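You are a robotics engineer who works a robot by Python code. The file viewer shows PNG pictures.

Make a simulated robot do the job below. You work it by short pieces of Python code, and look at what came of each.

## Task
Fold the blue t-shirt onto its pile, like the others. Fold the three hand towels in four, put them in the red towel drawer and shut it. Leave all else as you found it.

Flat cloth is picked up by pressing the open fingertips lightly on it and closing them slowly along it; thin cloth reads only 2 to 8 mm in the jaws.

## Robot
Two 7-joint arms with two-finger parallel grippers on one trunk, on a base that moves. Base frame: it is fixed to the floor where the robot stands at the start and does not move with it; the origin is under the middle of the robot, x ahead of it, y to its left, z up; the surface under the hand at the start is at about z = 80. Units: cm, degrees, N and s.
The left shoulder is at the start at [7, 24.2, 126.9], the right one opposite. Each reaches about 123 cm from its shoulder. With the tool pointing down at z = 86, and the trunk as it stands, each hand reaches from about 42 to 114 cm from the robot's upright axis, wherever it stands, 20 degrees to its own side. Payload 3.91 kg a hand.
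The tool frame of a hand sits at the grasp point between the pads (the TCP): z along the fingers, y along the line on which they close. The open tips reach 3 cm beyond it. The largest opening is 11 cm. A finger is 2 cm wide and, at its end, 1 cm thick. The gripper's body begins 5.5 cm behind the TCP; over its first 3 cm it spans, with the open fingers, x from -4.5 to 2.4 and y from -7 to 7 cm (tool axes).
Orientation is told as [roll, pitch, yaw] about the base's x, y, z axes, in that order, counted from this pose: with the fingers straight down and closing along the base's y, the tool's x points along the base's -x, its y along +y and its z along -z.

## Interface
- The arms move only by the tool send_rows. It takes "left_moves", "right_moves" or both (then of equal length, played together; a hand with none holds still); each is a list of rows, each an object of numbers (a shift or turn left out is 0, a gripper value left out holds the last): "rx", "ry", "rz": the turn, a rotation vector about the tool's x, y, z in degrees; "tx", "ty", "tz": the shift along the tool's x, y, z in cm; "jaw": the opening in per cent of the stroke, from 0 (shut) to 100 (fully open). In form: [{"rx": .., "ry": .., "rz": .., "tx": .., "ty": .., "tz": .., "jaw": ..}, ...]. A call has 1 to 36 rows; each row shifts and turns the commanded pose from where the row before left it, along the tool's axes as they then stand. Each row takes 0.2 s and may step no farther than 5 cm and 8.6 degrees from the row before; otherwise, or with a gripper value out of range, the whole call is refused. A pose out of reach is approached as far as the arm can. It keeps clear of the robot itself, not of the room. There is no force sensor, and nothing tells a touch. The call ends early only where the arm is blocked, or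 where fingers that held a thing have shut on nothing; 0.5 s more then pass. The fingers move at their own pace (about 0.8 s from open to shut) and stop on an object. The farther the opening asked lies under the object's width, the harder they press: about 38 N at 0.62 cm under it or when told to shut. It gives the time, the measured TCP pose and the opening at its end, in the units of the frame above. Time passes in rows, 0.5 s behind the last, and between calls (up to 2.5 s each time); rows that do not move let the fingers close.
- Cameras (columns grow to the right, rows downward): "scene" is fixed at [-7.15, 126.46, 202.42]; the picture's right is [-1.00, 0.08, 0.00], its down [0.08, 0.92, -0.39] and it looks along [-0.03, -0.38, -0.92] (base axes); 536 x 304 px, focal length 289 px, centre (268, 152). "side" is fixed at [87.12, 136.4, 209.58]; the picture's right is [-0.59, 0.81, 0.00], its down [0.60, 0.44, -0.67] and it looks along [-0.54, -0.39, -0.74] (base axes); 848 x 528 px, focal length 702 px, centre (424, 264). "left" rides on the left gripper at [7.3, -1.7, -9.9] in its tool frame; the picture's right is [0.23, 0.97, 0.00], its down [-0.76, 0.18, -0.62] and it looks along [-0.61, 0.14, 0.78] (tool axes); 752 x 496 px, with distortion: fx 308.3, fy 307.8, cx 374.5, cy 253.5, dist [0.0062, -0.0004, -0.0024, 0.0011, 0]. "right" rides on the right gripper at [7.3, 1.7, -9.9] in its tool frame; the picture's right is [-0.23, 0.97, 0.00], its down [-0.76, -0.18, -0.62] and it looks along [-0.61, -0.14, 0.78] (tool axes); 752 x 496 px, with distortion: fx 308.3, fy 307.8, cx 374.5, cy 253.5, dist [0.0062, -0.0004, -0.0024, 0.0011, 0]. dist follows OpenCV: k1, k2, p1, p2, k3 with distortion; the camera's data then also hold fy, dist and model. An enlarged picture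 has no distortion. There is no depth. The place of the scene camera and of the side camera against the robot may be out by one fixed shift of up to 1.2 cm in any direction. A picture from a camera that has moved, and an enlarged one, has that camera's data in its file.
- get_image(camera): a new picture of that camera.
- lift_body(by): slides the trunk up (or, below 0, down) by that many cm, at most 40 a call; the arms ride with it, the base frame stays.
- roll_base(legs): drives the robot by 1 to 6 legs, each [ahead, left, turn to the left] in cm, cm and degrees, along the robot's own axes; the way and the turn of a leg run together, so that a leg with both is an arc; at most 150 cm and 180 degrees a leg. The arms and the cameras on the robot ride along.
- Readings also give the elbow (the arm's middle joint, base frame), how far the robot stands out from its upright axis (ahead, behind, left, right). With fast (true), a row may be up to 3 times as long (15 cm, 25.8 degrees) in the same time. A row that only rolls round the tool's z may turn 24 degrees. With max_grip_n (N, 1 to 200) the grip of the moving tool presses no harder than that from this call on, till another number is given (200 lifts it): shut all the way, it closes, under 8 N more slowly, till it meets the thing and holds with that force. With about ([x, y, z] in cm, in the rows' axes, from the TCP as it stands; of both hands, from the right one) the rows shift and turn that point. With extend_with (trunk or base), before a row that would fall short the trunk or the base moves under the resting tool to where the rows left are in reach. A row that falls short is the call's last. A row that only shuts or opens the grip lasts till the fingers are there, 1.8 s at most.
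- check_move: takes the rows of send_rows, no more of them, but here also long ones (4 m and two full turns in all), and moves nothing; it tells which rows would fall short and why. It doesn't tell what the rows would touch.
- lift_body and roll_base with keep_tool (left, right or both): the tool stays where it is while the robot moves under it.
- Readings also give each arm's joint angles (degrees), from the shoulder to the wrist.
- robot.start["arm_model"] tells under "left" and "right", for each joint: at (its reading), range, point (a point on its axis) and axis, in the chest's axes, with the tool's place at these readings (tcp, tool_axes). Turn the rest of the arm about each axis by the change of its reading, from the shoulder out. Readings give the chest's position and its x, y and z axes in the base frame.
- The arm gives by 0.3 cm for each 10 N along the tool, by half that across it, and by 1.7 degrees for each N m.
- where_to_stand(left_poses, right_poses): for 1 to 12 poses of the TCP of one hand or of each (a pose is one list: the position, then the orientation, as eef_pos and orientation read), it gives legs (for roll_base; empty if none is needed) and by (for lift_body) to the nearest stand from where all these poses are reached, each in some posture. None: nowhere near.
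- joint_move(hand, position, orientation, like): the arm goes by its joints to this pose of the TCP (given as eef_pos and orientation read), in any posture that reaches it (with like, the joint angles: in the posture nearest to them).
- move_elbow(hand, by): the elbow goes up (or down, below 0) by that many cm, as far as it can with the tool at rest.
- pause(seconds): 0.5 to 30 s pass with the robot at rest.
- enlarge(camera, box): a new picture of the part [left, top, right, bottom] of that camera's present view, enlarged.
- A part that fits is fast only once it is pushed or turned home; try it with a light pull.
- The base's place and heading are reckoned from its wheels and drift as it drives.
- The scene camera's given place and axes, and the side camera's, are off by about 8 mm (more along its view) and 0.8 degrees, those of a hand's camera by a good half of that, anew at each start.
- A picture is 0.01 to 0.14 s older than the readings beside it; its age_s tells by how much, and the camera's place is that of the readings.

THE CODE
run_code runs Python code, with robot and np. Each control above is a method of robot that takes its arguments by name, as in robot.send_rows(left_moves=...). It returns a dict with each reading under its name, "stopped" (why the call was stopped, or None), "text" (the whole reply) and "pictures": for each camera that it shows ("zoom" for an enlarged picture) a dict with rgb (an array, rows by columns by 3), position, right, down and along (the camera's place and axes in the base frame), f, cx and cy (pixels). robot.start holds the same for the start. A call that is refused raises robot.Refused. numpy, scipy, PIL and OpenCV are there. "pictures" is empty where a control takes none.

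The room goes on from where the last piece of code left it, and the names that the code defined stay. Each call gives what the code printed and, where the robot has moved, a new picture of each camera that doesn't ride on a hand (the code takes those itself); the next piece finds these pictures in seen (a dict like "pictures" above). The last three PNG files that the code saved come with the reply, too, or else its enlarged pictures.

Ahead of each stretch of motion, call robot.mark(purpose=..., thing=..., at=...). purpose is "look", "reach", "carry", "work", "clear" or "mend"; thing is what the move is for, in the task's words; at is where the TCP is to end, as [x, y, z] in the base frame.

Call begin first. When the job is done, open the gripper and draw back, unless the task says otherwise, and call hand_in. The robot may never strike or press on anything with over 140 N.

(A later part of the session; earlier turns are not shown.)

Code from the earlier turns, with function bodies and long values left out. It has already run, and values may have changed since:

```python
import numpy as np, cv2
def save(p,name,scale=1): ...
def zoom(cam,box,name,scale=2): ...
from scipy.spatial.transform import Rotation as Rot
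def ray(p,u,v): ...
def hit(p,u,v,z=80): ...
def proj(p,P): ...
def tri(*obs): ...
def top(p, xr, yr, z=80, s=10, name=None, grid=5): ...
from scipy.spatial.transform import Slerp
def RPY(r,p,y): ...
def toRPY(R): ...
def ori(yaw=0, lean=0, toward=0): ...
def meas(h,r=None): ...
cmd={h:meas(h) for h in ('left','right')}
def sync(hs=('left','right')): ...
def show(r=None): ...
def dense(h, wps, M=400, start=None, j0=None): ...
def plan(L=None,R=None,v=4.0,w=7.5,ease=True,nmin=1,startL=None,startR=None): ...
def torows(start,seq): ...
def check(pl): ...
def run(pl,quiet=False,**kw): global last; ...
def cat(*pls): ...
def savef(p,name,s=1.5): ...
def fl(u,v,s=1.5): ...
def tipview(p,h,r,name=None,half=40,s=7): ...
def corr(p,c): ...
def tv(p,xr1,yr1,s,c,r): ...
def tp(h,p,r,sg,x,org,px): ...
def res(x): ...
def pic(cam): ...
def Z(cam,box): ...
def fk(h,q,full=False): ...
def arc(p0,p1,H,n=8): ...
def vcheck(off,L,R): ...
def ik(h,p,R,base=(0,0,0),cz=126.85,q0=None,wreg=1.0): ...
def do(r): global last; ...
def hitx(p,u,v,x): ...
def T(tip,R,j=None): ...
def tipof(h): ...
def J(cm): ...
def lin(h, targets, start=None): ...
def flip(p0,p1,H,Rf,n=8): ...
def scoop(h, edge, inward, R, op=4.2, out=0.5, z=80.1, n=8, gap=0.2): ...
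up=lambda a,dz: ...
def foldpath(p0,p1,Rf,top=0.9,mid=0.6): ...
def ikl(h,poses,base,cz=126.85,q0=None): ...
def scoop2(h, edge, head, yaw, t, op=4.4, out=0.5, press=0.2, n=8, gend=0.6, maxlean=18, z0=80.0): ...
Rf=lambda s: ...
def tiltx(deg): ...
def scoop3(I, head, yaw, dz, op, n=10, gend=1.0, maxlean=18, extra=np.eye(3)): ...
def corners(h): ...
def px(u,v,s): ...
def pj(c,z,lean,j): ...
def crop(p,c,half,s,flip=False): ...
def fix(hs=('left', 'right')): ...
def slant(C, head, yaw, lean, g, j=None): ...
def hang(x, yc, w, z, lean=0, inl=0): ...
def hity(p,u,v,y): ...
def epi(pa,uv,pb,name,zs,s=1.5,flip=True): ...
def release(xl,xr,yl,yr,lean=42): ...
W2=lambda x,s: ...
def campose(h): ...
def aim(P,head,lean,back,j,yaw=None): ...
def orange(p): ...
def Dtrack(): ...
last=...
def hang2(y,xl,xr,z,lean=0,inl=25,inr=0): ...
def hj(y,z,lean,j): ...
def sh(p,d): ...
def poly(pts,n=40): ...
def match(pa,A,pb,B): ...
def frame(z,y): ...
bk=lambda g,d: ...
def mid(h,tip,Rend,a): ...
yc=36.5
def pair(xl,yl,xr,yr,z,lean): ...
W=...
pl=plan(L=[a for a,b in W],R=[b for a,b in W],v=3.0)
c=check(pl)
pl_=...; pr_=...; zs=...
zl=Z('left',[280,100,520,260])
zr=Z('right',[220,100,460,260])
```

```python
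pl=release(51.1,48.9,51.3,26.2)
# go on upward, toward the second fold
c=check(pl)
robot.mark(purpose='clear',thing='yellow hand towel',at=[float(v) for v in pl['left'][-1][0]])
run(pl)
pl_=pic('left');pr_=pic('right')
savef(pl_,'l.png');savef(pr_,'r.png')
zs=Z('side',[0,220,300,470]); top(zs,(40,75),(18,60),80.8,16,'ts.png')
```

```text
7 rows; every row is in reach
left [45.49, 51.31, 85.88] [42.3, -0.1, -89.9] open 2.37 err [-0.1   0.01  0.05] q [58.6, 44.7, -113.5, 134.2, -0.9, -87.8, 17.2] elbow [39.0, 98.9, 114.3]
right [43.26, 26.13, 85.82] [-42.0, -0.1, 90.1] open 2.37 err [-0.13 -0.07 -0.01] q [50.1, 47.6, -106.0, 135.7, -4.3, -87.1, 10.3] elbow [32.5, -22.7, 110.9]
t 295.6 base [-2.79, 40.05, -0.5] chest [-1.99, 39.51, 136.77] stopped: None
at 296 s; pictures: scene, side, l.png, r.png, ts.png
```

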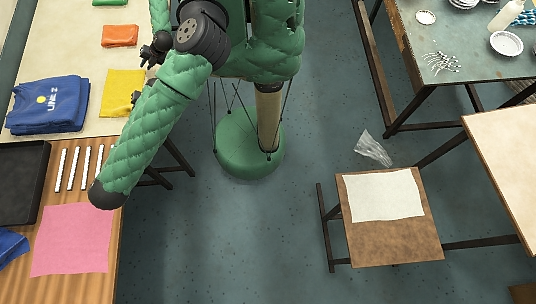

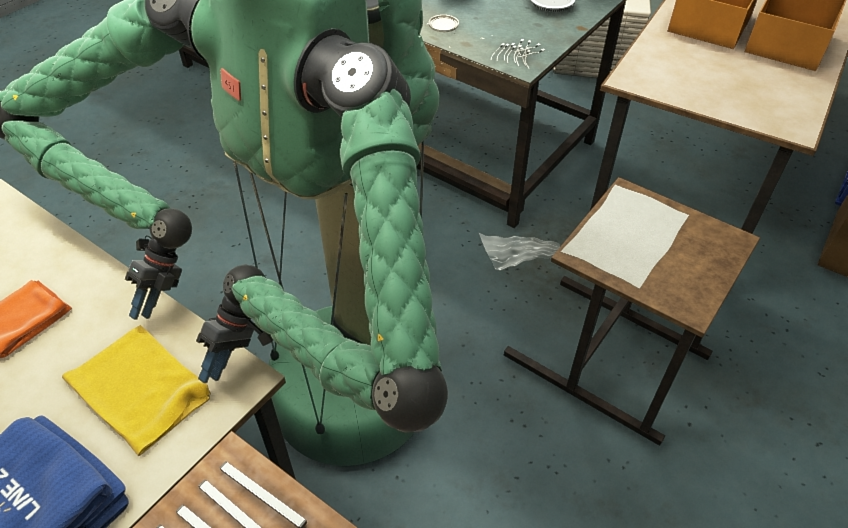

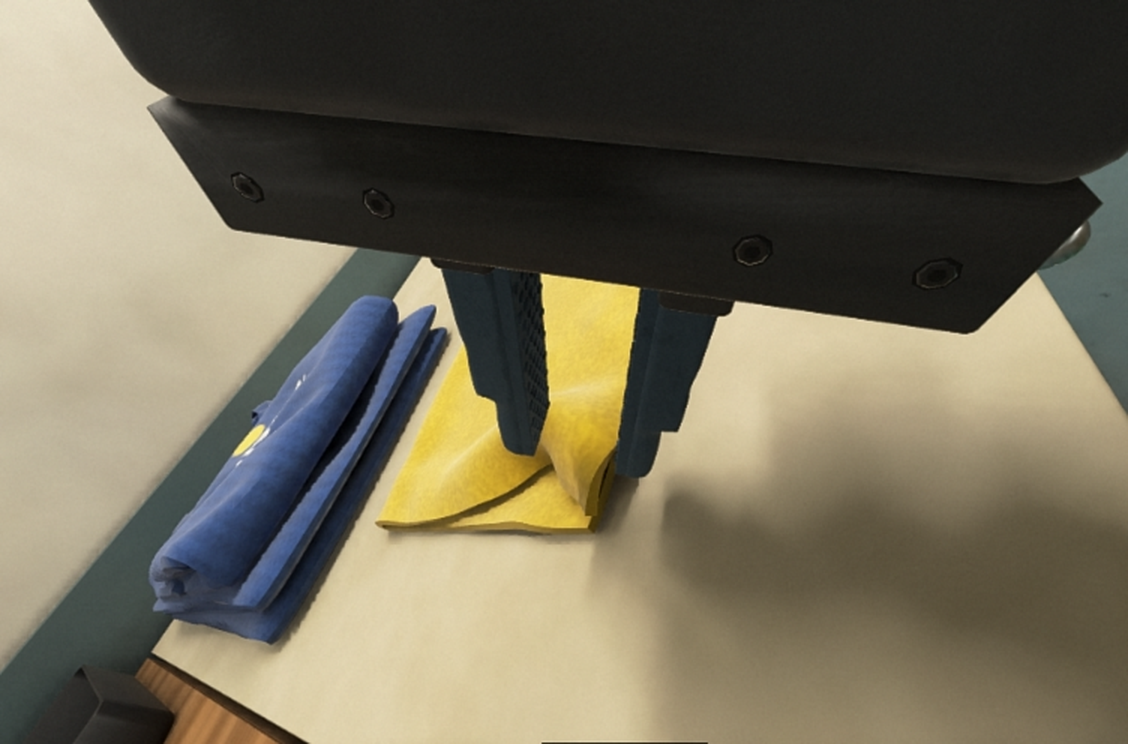

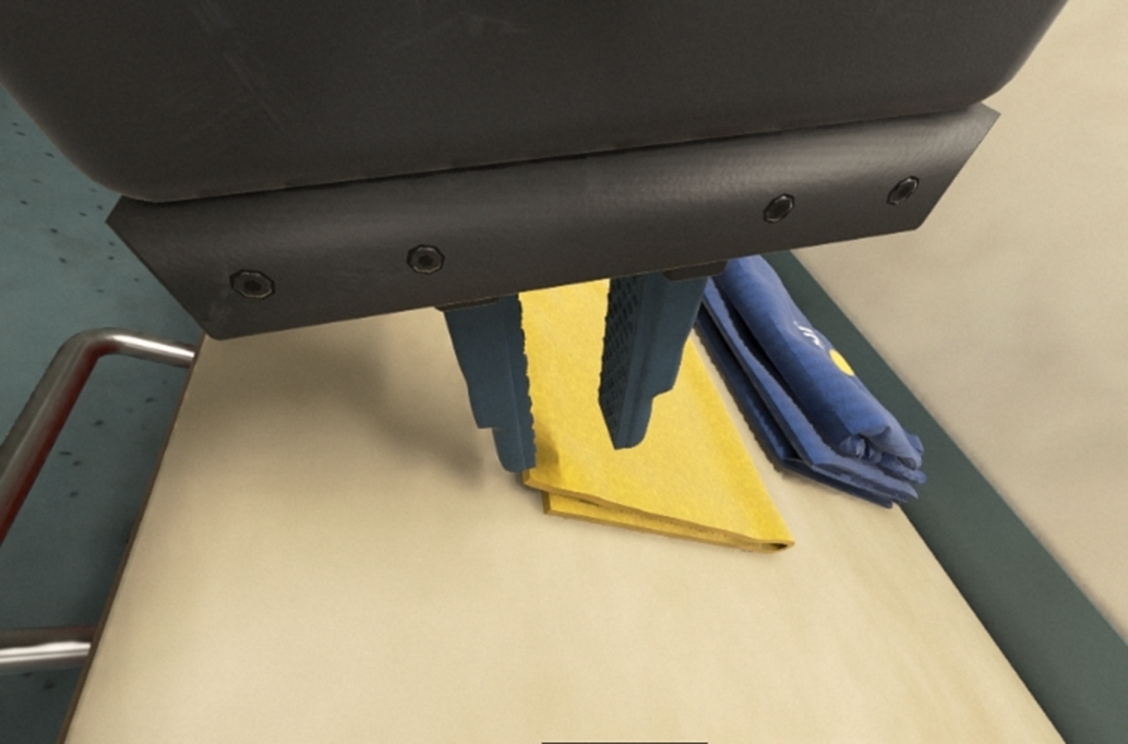

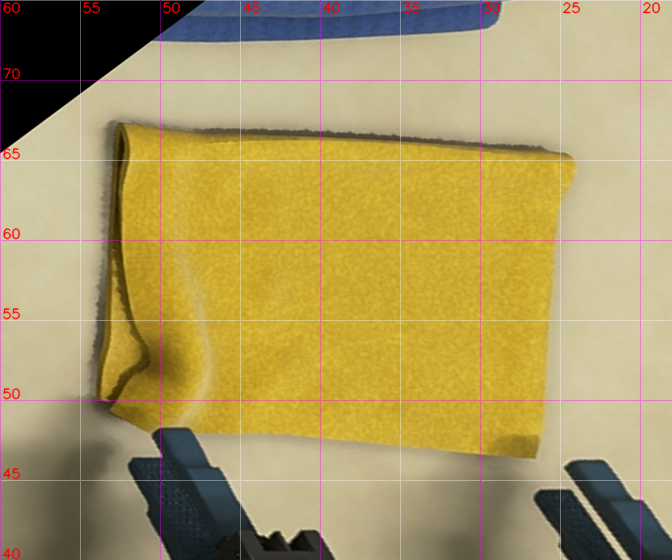

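```python
zl=Z('left',[300,110,520,250]); savef(zl,'zl.png',1.4)
zs=Z('side',[110,360,240,460]); save(zs,'zs.png',1.3)
```

```text
at 296 s; pictures: zl.png, zs.png
```

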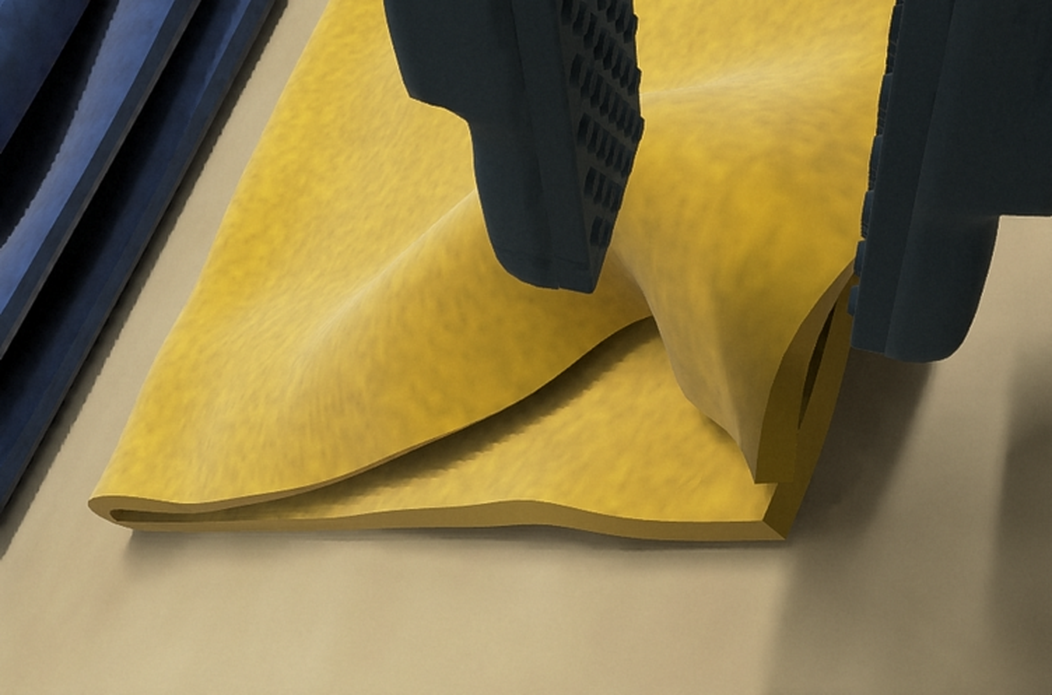

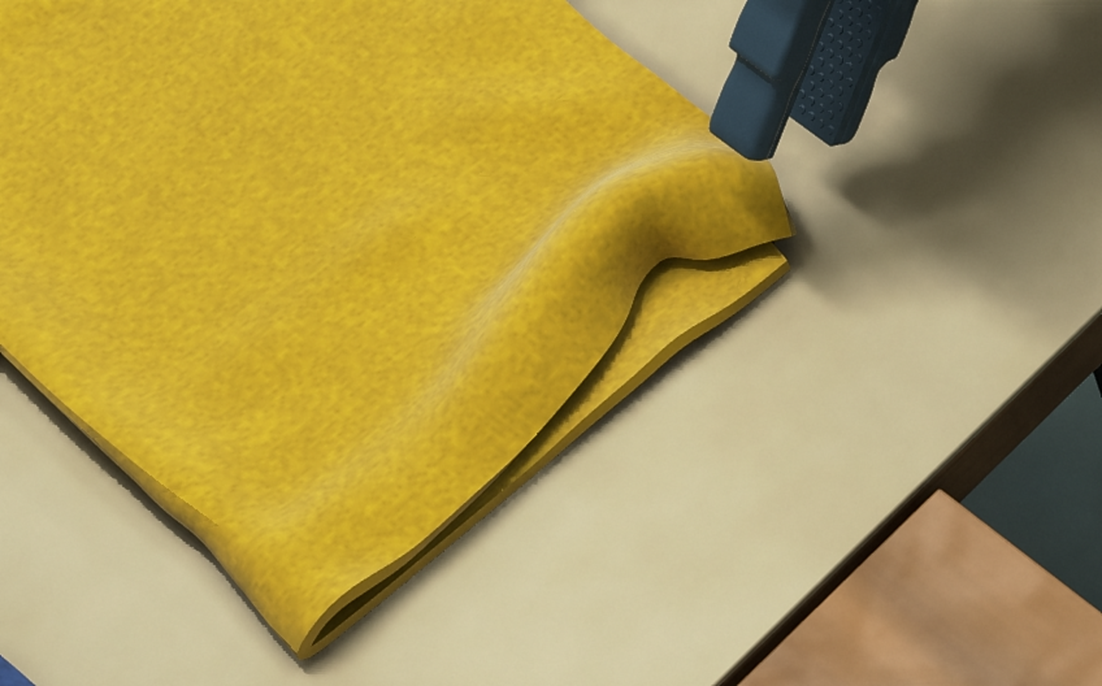

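```python
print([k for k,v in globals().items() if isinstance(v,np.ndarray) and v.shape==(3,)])
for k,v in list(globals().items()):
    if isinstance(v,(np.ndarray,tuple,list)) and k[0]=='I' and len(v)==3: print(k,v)
hd=85
IL=np.array([62.9,27.1,80.6]); IR=np.array([49.0,28.3,80.6])
sL,qL=scoop3(IL,hd,-5,0.6,5.4,extra=tiltx(8)); sR,qR=scoop3(IR,hd,-5,0.6,5.4,extra=tiltx(-8))
def via(h,tip,end,a,j):
    R=Slerp([0,1],Rot.from_matrix([cmd[h][1],end[1]]))(a).as_matrix(); return T(tip,R,j)
L=[via('left',(51,49,89),sL,0.25,J(3)),via('left',(61,35,90),sL,0.75,J(4.6)),up(sL,5)]
R=[via('right',(44.5,25.5,87),sR,0.25,J(3)),via('right',(46.5,25,87.5),sR,0.75,J(4.6)),up(sR,5)]
pl=plan(L=L,R=R)
c=check(pl)
if 'every row' in c['text']:
    robot.mark(purpose='reach',thing='yellow hand towel',at=[float(v) for v in sL[0]])
    run(pl)
    pl_=pic('left');pr_=pic('right')
    top(pl_,(40,75),(15,58),80.8,16,'tl.png'); top(pr_,(40,75),(15,58),80.8,16,'tr.png'); savef(pr_,'r.png')
```

```text
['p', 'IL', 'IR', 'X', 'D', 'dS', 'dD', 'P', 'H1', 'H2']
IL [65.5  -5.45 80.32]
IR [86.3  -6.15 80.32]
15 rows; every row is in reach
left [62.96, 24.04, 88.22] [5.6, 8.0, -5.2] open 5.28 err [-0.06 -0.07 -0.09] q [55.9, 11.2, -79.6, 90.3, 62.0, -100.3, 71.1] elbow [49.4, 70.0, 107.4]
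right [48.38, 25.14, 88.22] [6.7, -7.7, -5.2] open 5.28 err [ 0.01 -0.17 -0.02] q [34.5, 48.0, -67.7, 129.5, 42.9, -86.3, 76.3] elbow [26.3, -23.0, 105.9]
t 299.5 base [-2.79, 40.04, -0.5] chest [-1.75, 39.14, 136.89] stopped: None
at 300 s; pictures: scene, side, tl.png, tr.png, r.png
```

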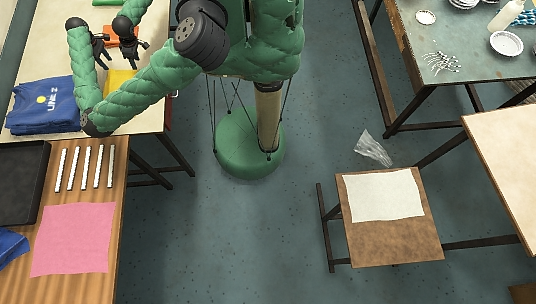

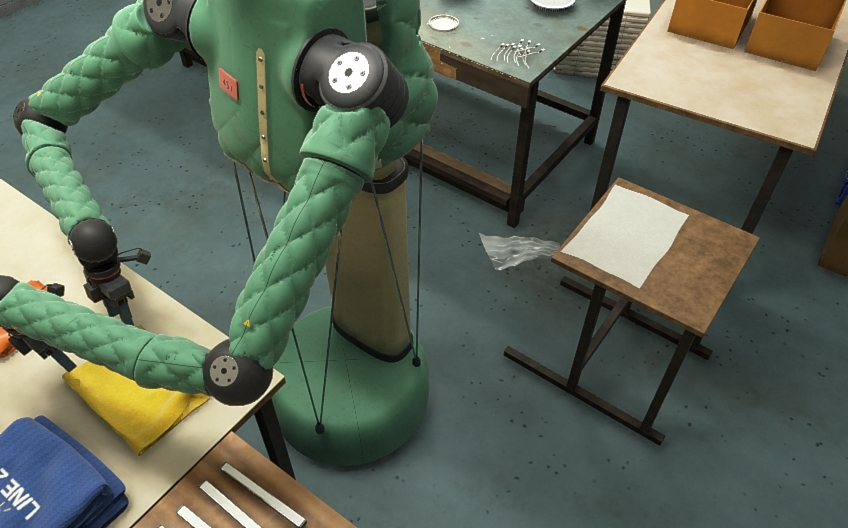

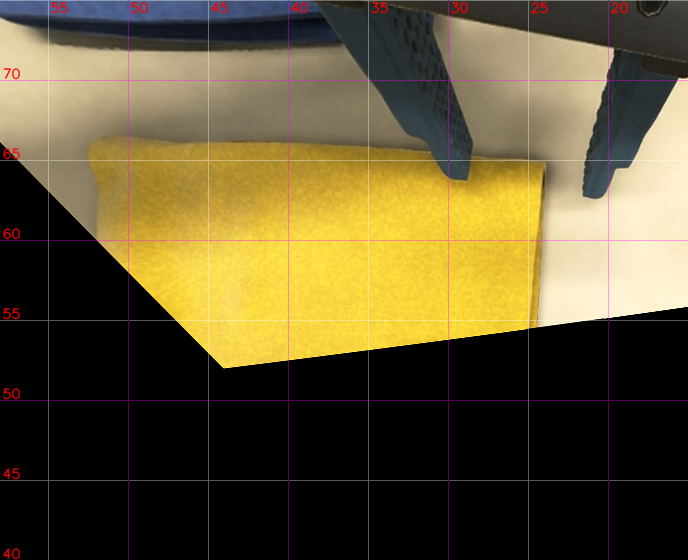

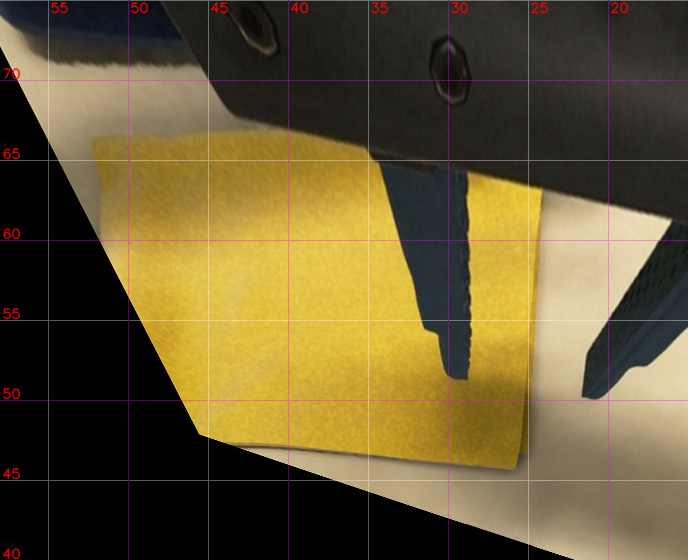

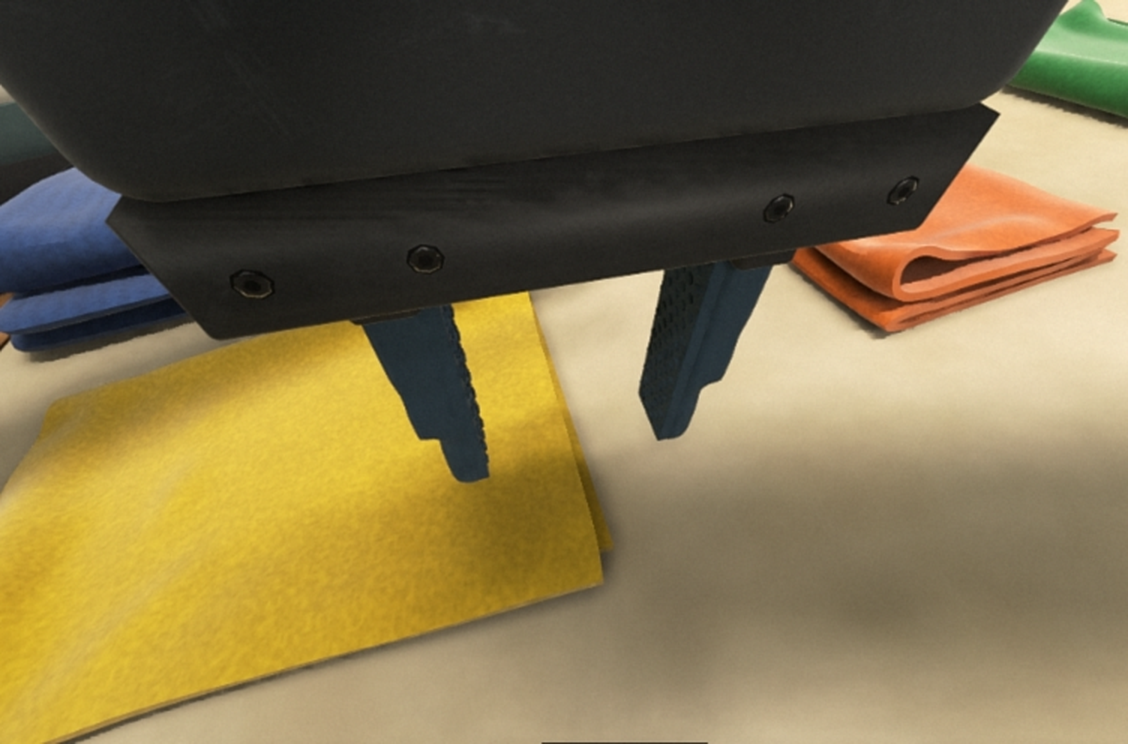

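```python
fix()
pl={'left':lin('left',[(up(sL,1.2),2),(sL,2)])+qL,'right':lin('right',[(up(sR,1.2),2),(sR,2)])+qR}
run(pl)
zl=Z('left',[250,100,490,270]); savef(zl,'zl.png',1.1)
zr=Z('right',[250,100,490,270]); savef(zr,'zr.png',1.1)
print(tipof('left'),tipof('right'))
```

```text
left [63.18, 25.74, 83.48] [17.4, 8.1, -5.0] open 0.63 err [0.03 0.04 0.19] q [57.8, 8.9, -87.0, 84.7, 60.2, -103.7, 71.1] elbow [50.3, 67.8, 108.4]
right [48.53, 26.96, 83.38] [18.5, -8.0, -5.1] open 0.66 err [0.03 0.06 0.12] q [28.9, 48.8, -66.3, 125.4, 42.9, -70.0, 71.3] elbow [23.0, -23.5, 104.3]
t 307.6 base [-2.79, 40.05, -0.5] chest [-1.86, 39.11, 136.9] stopped: None
[62.86 26.67 80.65] [49.01 27.87 80.56]
at 309 s; pictures: scene, side, zl.png, zr.png
```

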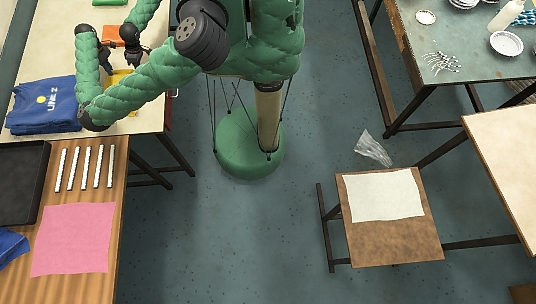

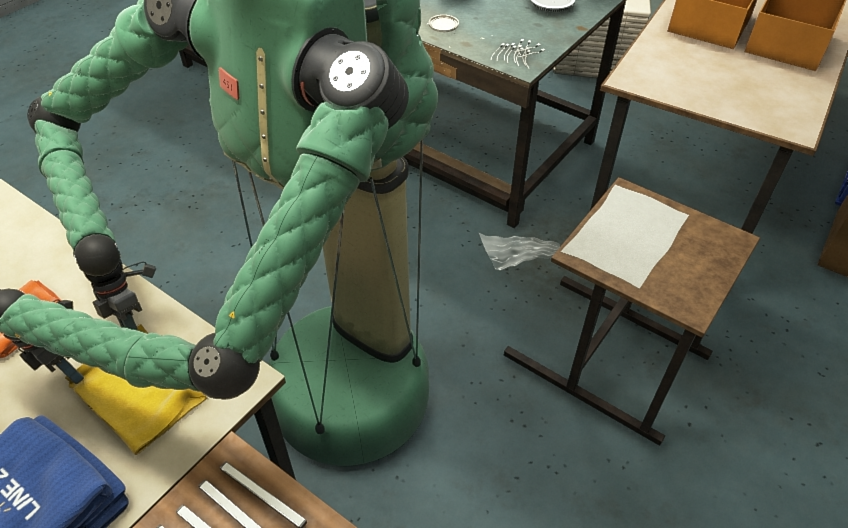

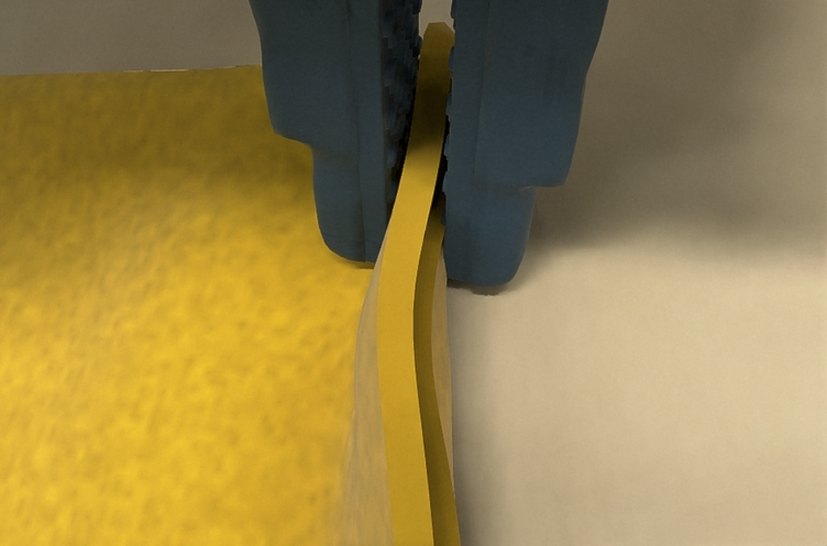

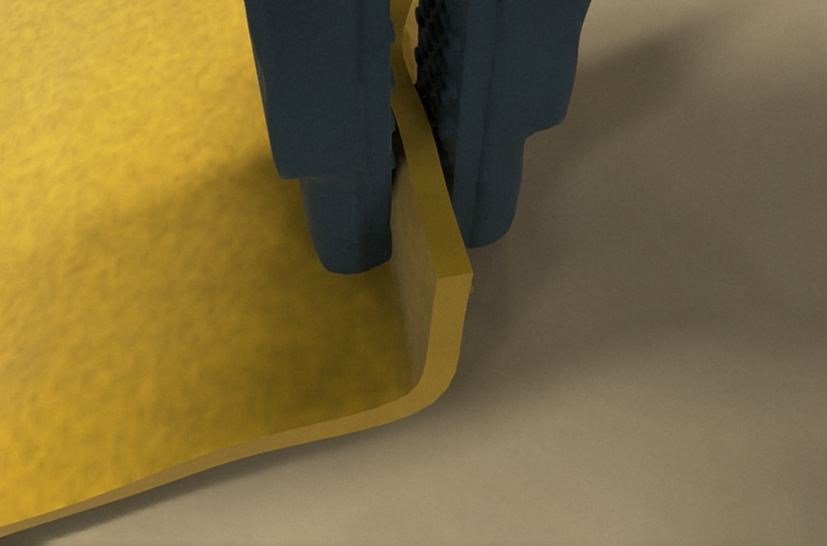

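```python
def fp(h,p1,ex):
    p0=cmd[h][0]+3*cmd[h][1][:,2]
    W=foldpath(p0,p1,lambda s:ex@ori(-5,np.interp(s,[0,0.25,0.5,0.75,1],[18,14,-2,-22,-32]),85),top=0.92,mid=0.68)
    return [(a,b,0) for a,b,_ in W]
L=fp('left',(64.6,47.6,83.1),tiltx(8)); R=fp('right',(50.8,48.4,83.3),tiltx(-8))
pl=plan(L=L,R=R,v=2.8)
c=check(pl)
if 'every row' in c['text']:
    robot.mark(purpose='work',thing='yellow hand towel',at=[float(v) for v in L[-1][0]])
    run(pl)
    pl_=pic('left');pr_=pic('right')
    savef(pl_,'l.png');savef(pr_,'r.png')
    zs=Z('side',[40,300,300,490]); save(zs,'zs.png',1.3)
```

```text
13 rows; every row is in reach
left [65.11, 49.38, 85.68] [-32.3, 8.1, -5.1] open 0.48 err [0.02 0.2  0.08] q [43.1, 42.0, -65.2, 101.0, 83.8, -68.8, 44.2] elbow [35.0, 97.0, 107.0]
right [50.57, 50.27, 85.8] [-31.1, -7.9, -5.0] open 0.63 err [-0.01  0.29 -0.04] q [62.3, 7.9, -100.9, 101.1, 59.1, -114.0, 104.5] elbow [51.3, 10.7, 111.2]
t 312.3 base [-2.79, 40.05, -0.5] chest [-1.65, 39.92, 136.83] stopped: None
at 312 s; pictures: scene, side, l.png, r.png, zs.png
```

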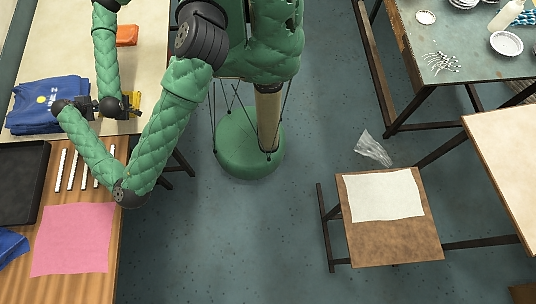

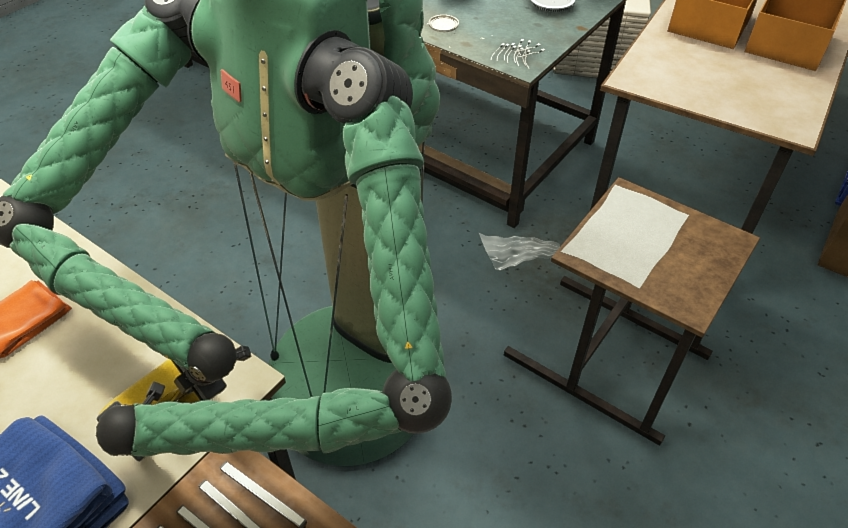

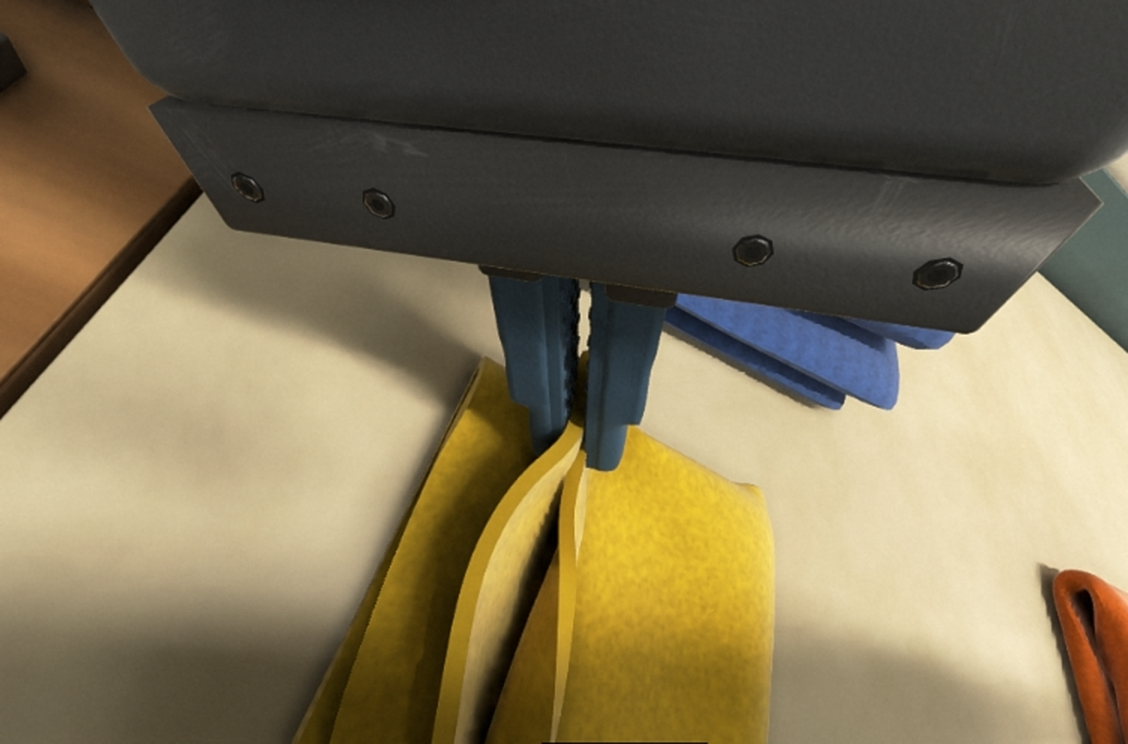

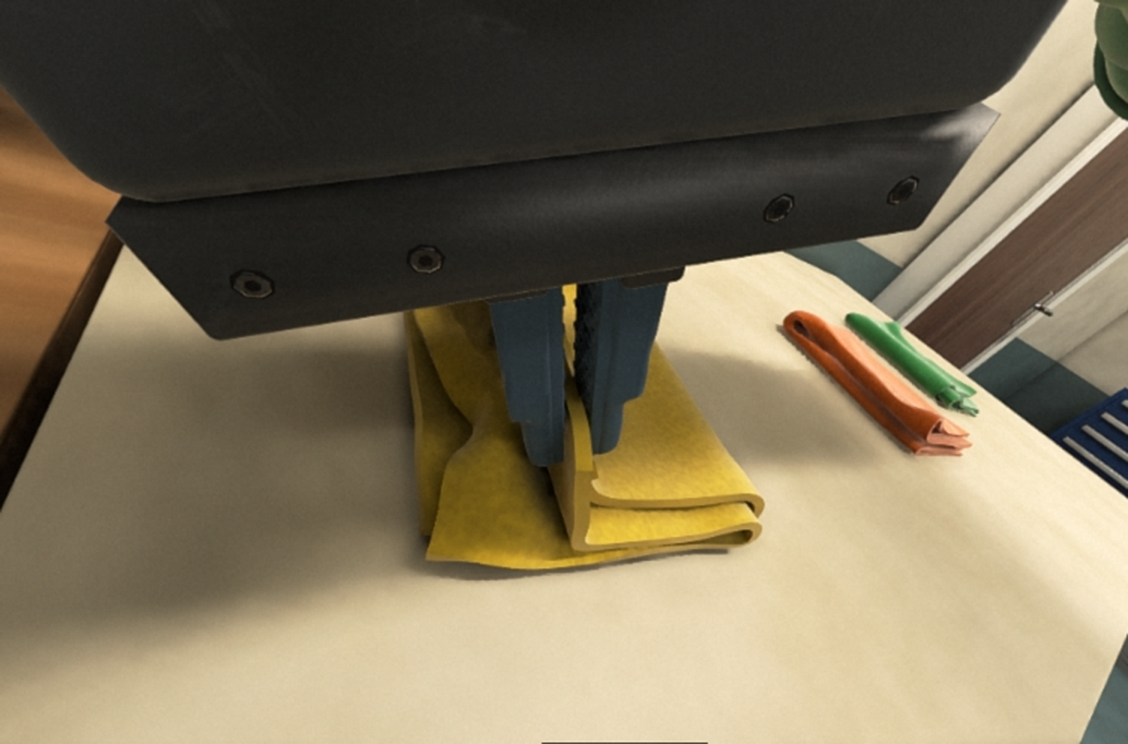

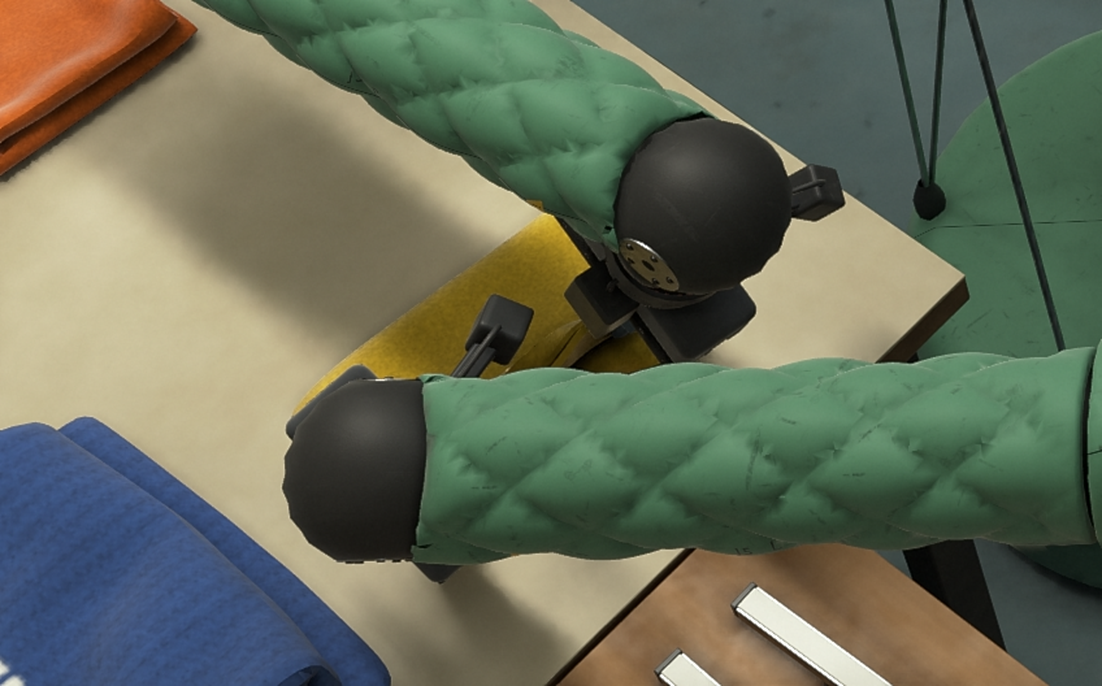

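```python
def rel2(h):
    p,R=cmd[h]; d=np.array([np.cos(np.radians(85)),np.sin(np.radians(85)),0])
    return lin(h,[((p+d*0.3+[0,0,0.2],R,J(2.4)),3),((p+d*4.5+[0,0,0.3],R,J(2.6)),3),((p+d*6.5+[0,0,4],R,J(2.6)),2)])
pl={'left':rel2('left'),'right':rel2('right')}
c=check(pl)
if 'every row' in c['text']:
    robot.mark(purpose='clear',thing='yellow hand towel',at=[float(v) for v in pl['left'][-1][0]])
    run(pl)
    pl_=pic('left');pr_=pic('right')
    savef(pl_,'l.png');savef(pr_,'r.png')
    top(pr_,(40,75),(28,62),81.3,18,'tr.png')
```

```text
8 rows; every row is in reach
left [65.74, 55.75, 89.69] [-32.8, 7.7, -5.2] open 2.67 err [0.08 0.09 0.09] q [43.8, 47.9, -62.4, 103.4, 88.6, -70.7, 40.8] elbow [33.0, 101.2, 110.1]
right [51.15, 56.69, 89.79] [-31.2, -7.8, -4.9] open 2.67 err [ 0.    0.23 -0.05] q [78.7, -2.6, -113.1, 97.0, 77.9, -101.3, 110.8] elbow [56.4, 20.3, 124.9]
t 314.5 base [-2.8, 40.04, -0.5] chest [-1.6, 40.04, 136.8] stopped: None
at 315 s; pictures: scene, side, l.png, r.png, tr.png
```

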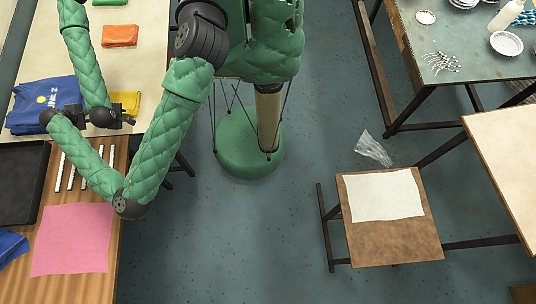

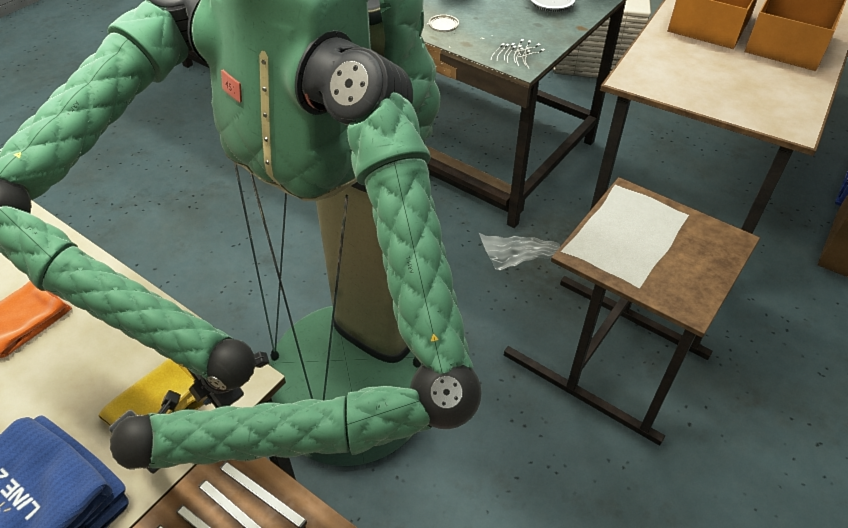

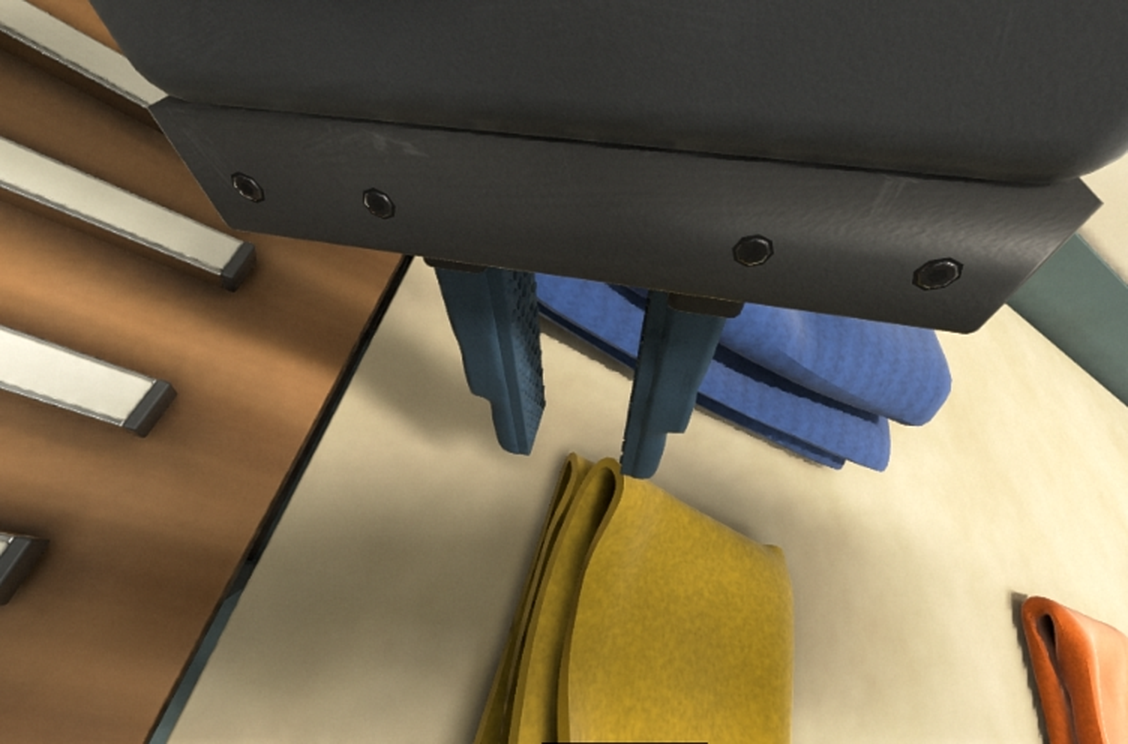

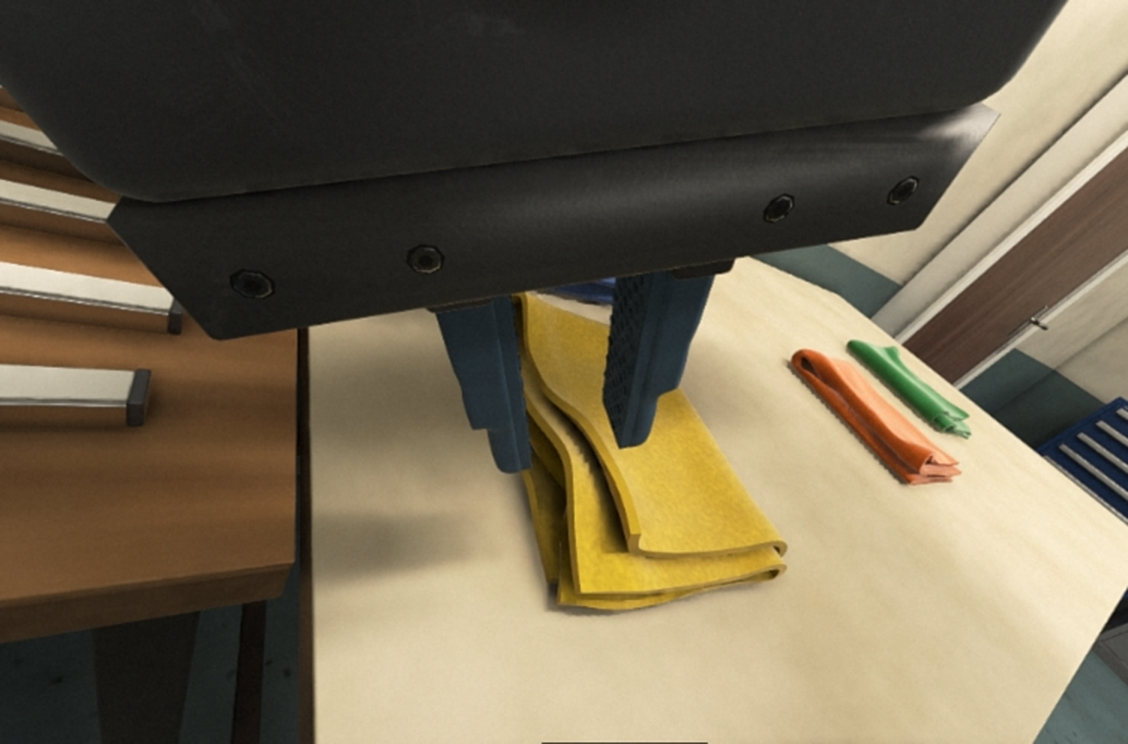

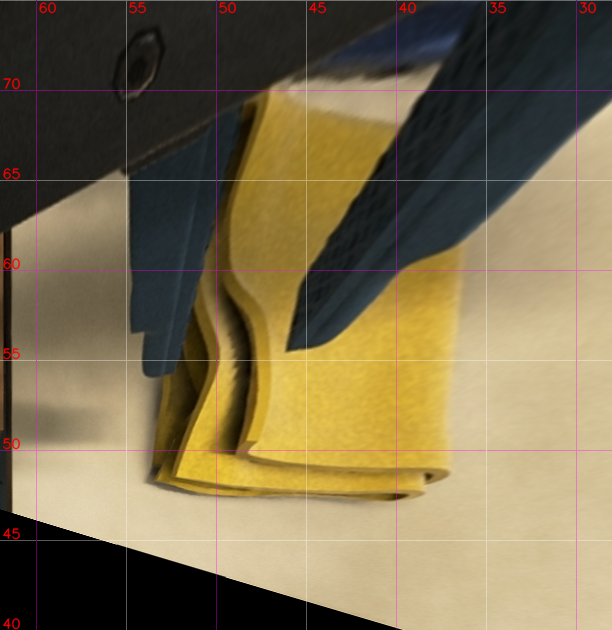

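```python
zr=Z('right',[210,70,430,310]); savef(zr,'zr.png',1.5)
zl=Z('left',[200,0,460,210]); savef(zl,'zl.png',1.4)
zc=Z('scene',[90,75,160,135]); save(zc,'zc.png',1.5)
```

```text
at 315 s; pictures: zr.png, zl.png, zc.png
```

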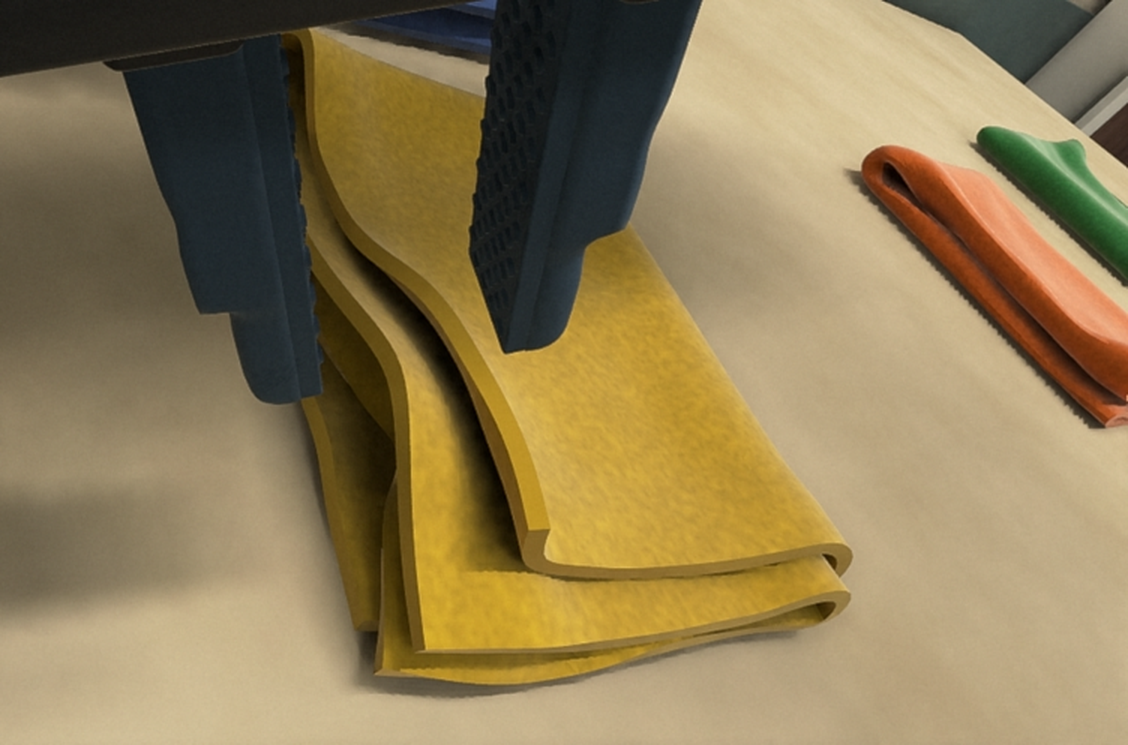

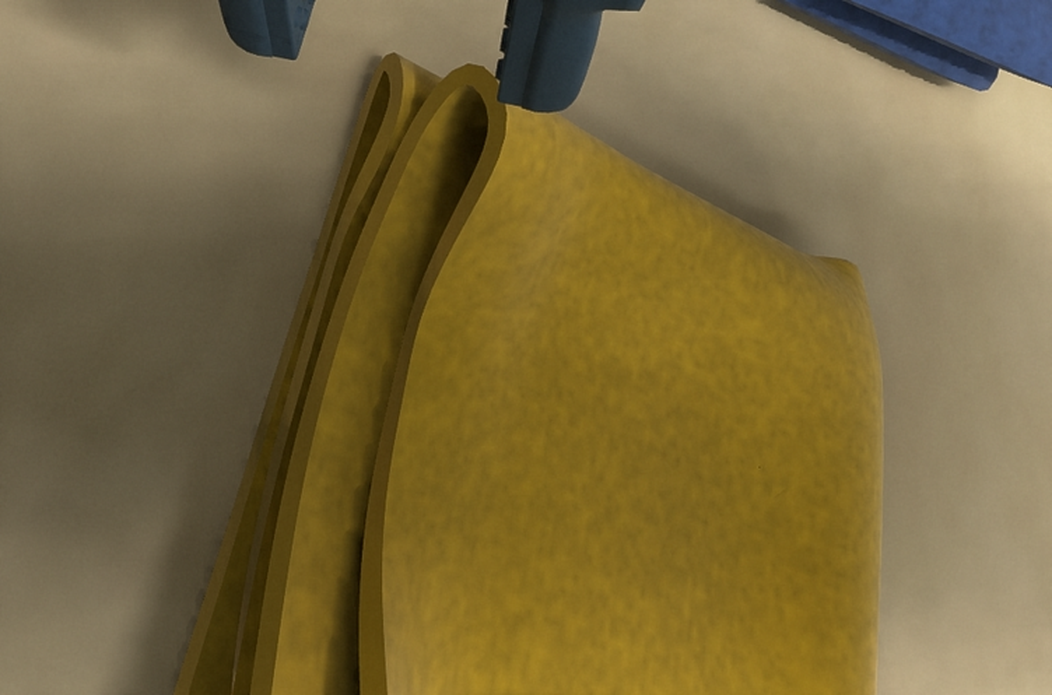

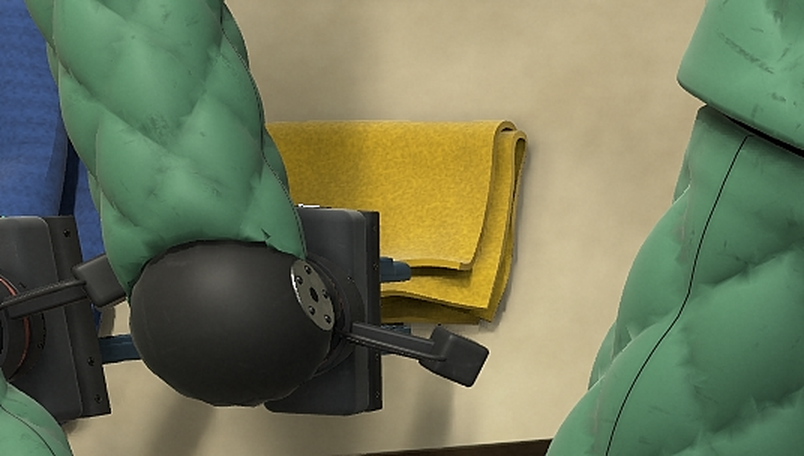

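```python
zc=Z('scene',[140,60,220,180]); save(zc,'zc.png',2)
print(last['text'][:1500])
```

```text
time: 314.5
left_eef_pos: [65.74, 55.75, 89.69]
left_orientation: [-32.8, 7.7, -5.2]
left_opening: 2.67
left_joint angles: [43.8, 47.9, -62.4, 103.4, 88.6, -70.7, 40.8]
left_elbow: [33.0, 101.2, 110.1]
right_eef_pos: [51.15, 56.69, 89.79]
right_orientation: [-31.2, -7.8, -4.9]
right_opening: 2.67
right_joint angles: [78.7, -2.6, -113.1, 97.0, 77.9, -101.3, 110.8]
right_elbow: [56.4, 20.3, 124.9]
left joints allow a turn about the tool's z of: [210.0, -130.0]
right joints allow a turn about the tool's z of: [60.0, -280.0]
trunk travel left (down, up): [-81.4, 12.6]
robot x, y, heading: [-2.8, 40.04, -0.5]
stands out: [78.0, 27.0, 72.0, 31.0]
chest position: [-1.6, 40.04, 136.8]
chest axes: [[0.9999, -0.0141, -0.0095], [0.0141, 0.9999, -0.0038], [0.0096, 0.0037, 0.9999]]
at 315 s; pictures: zc.png
```

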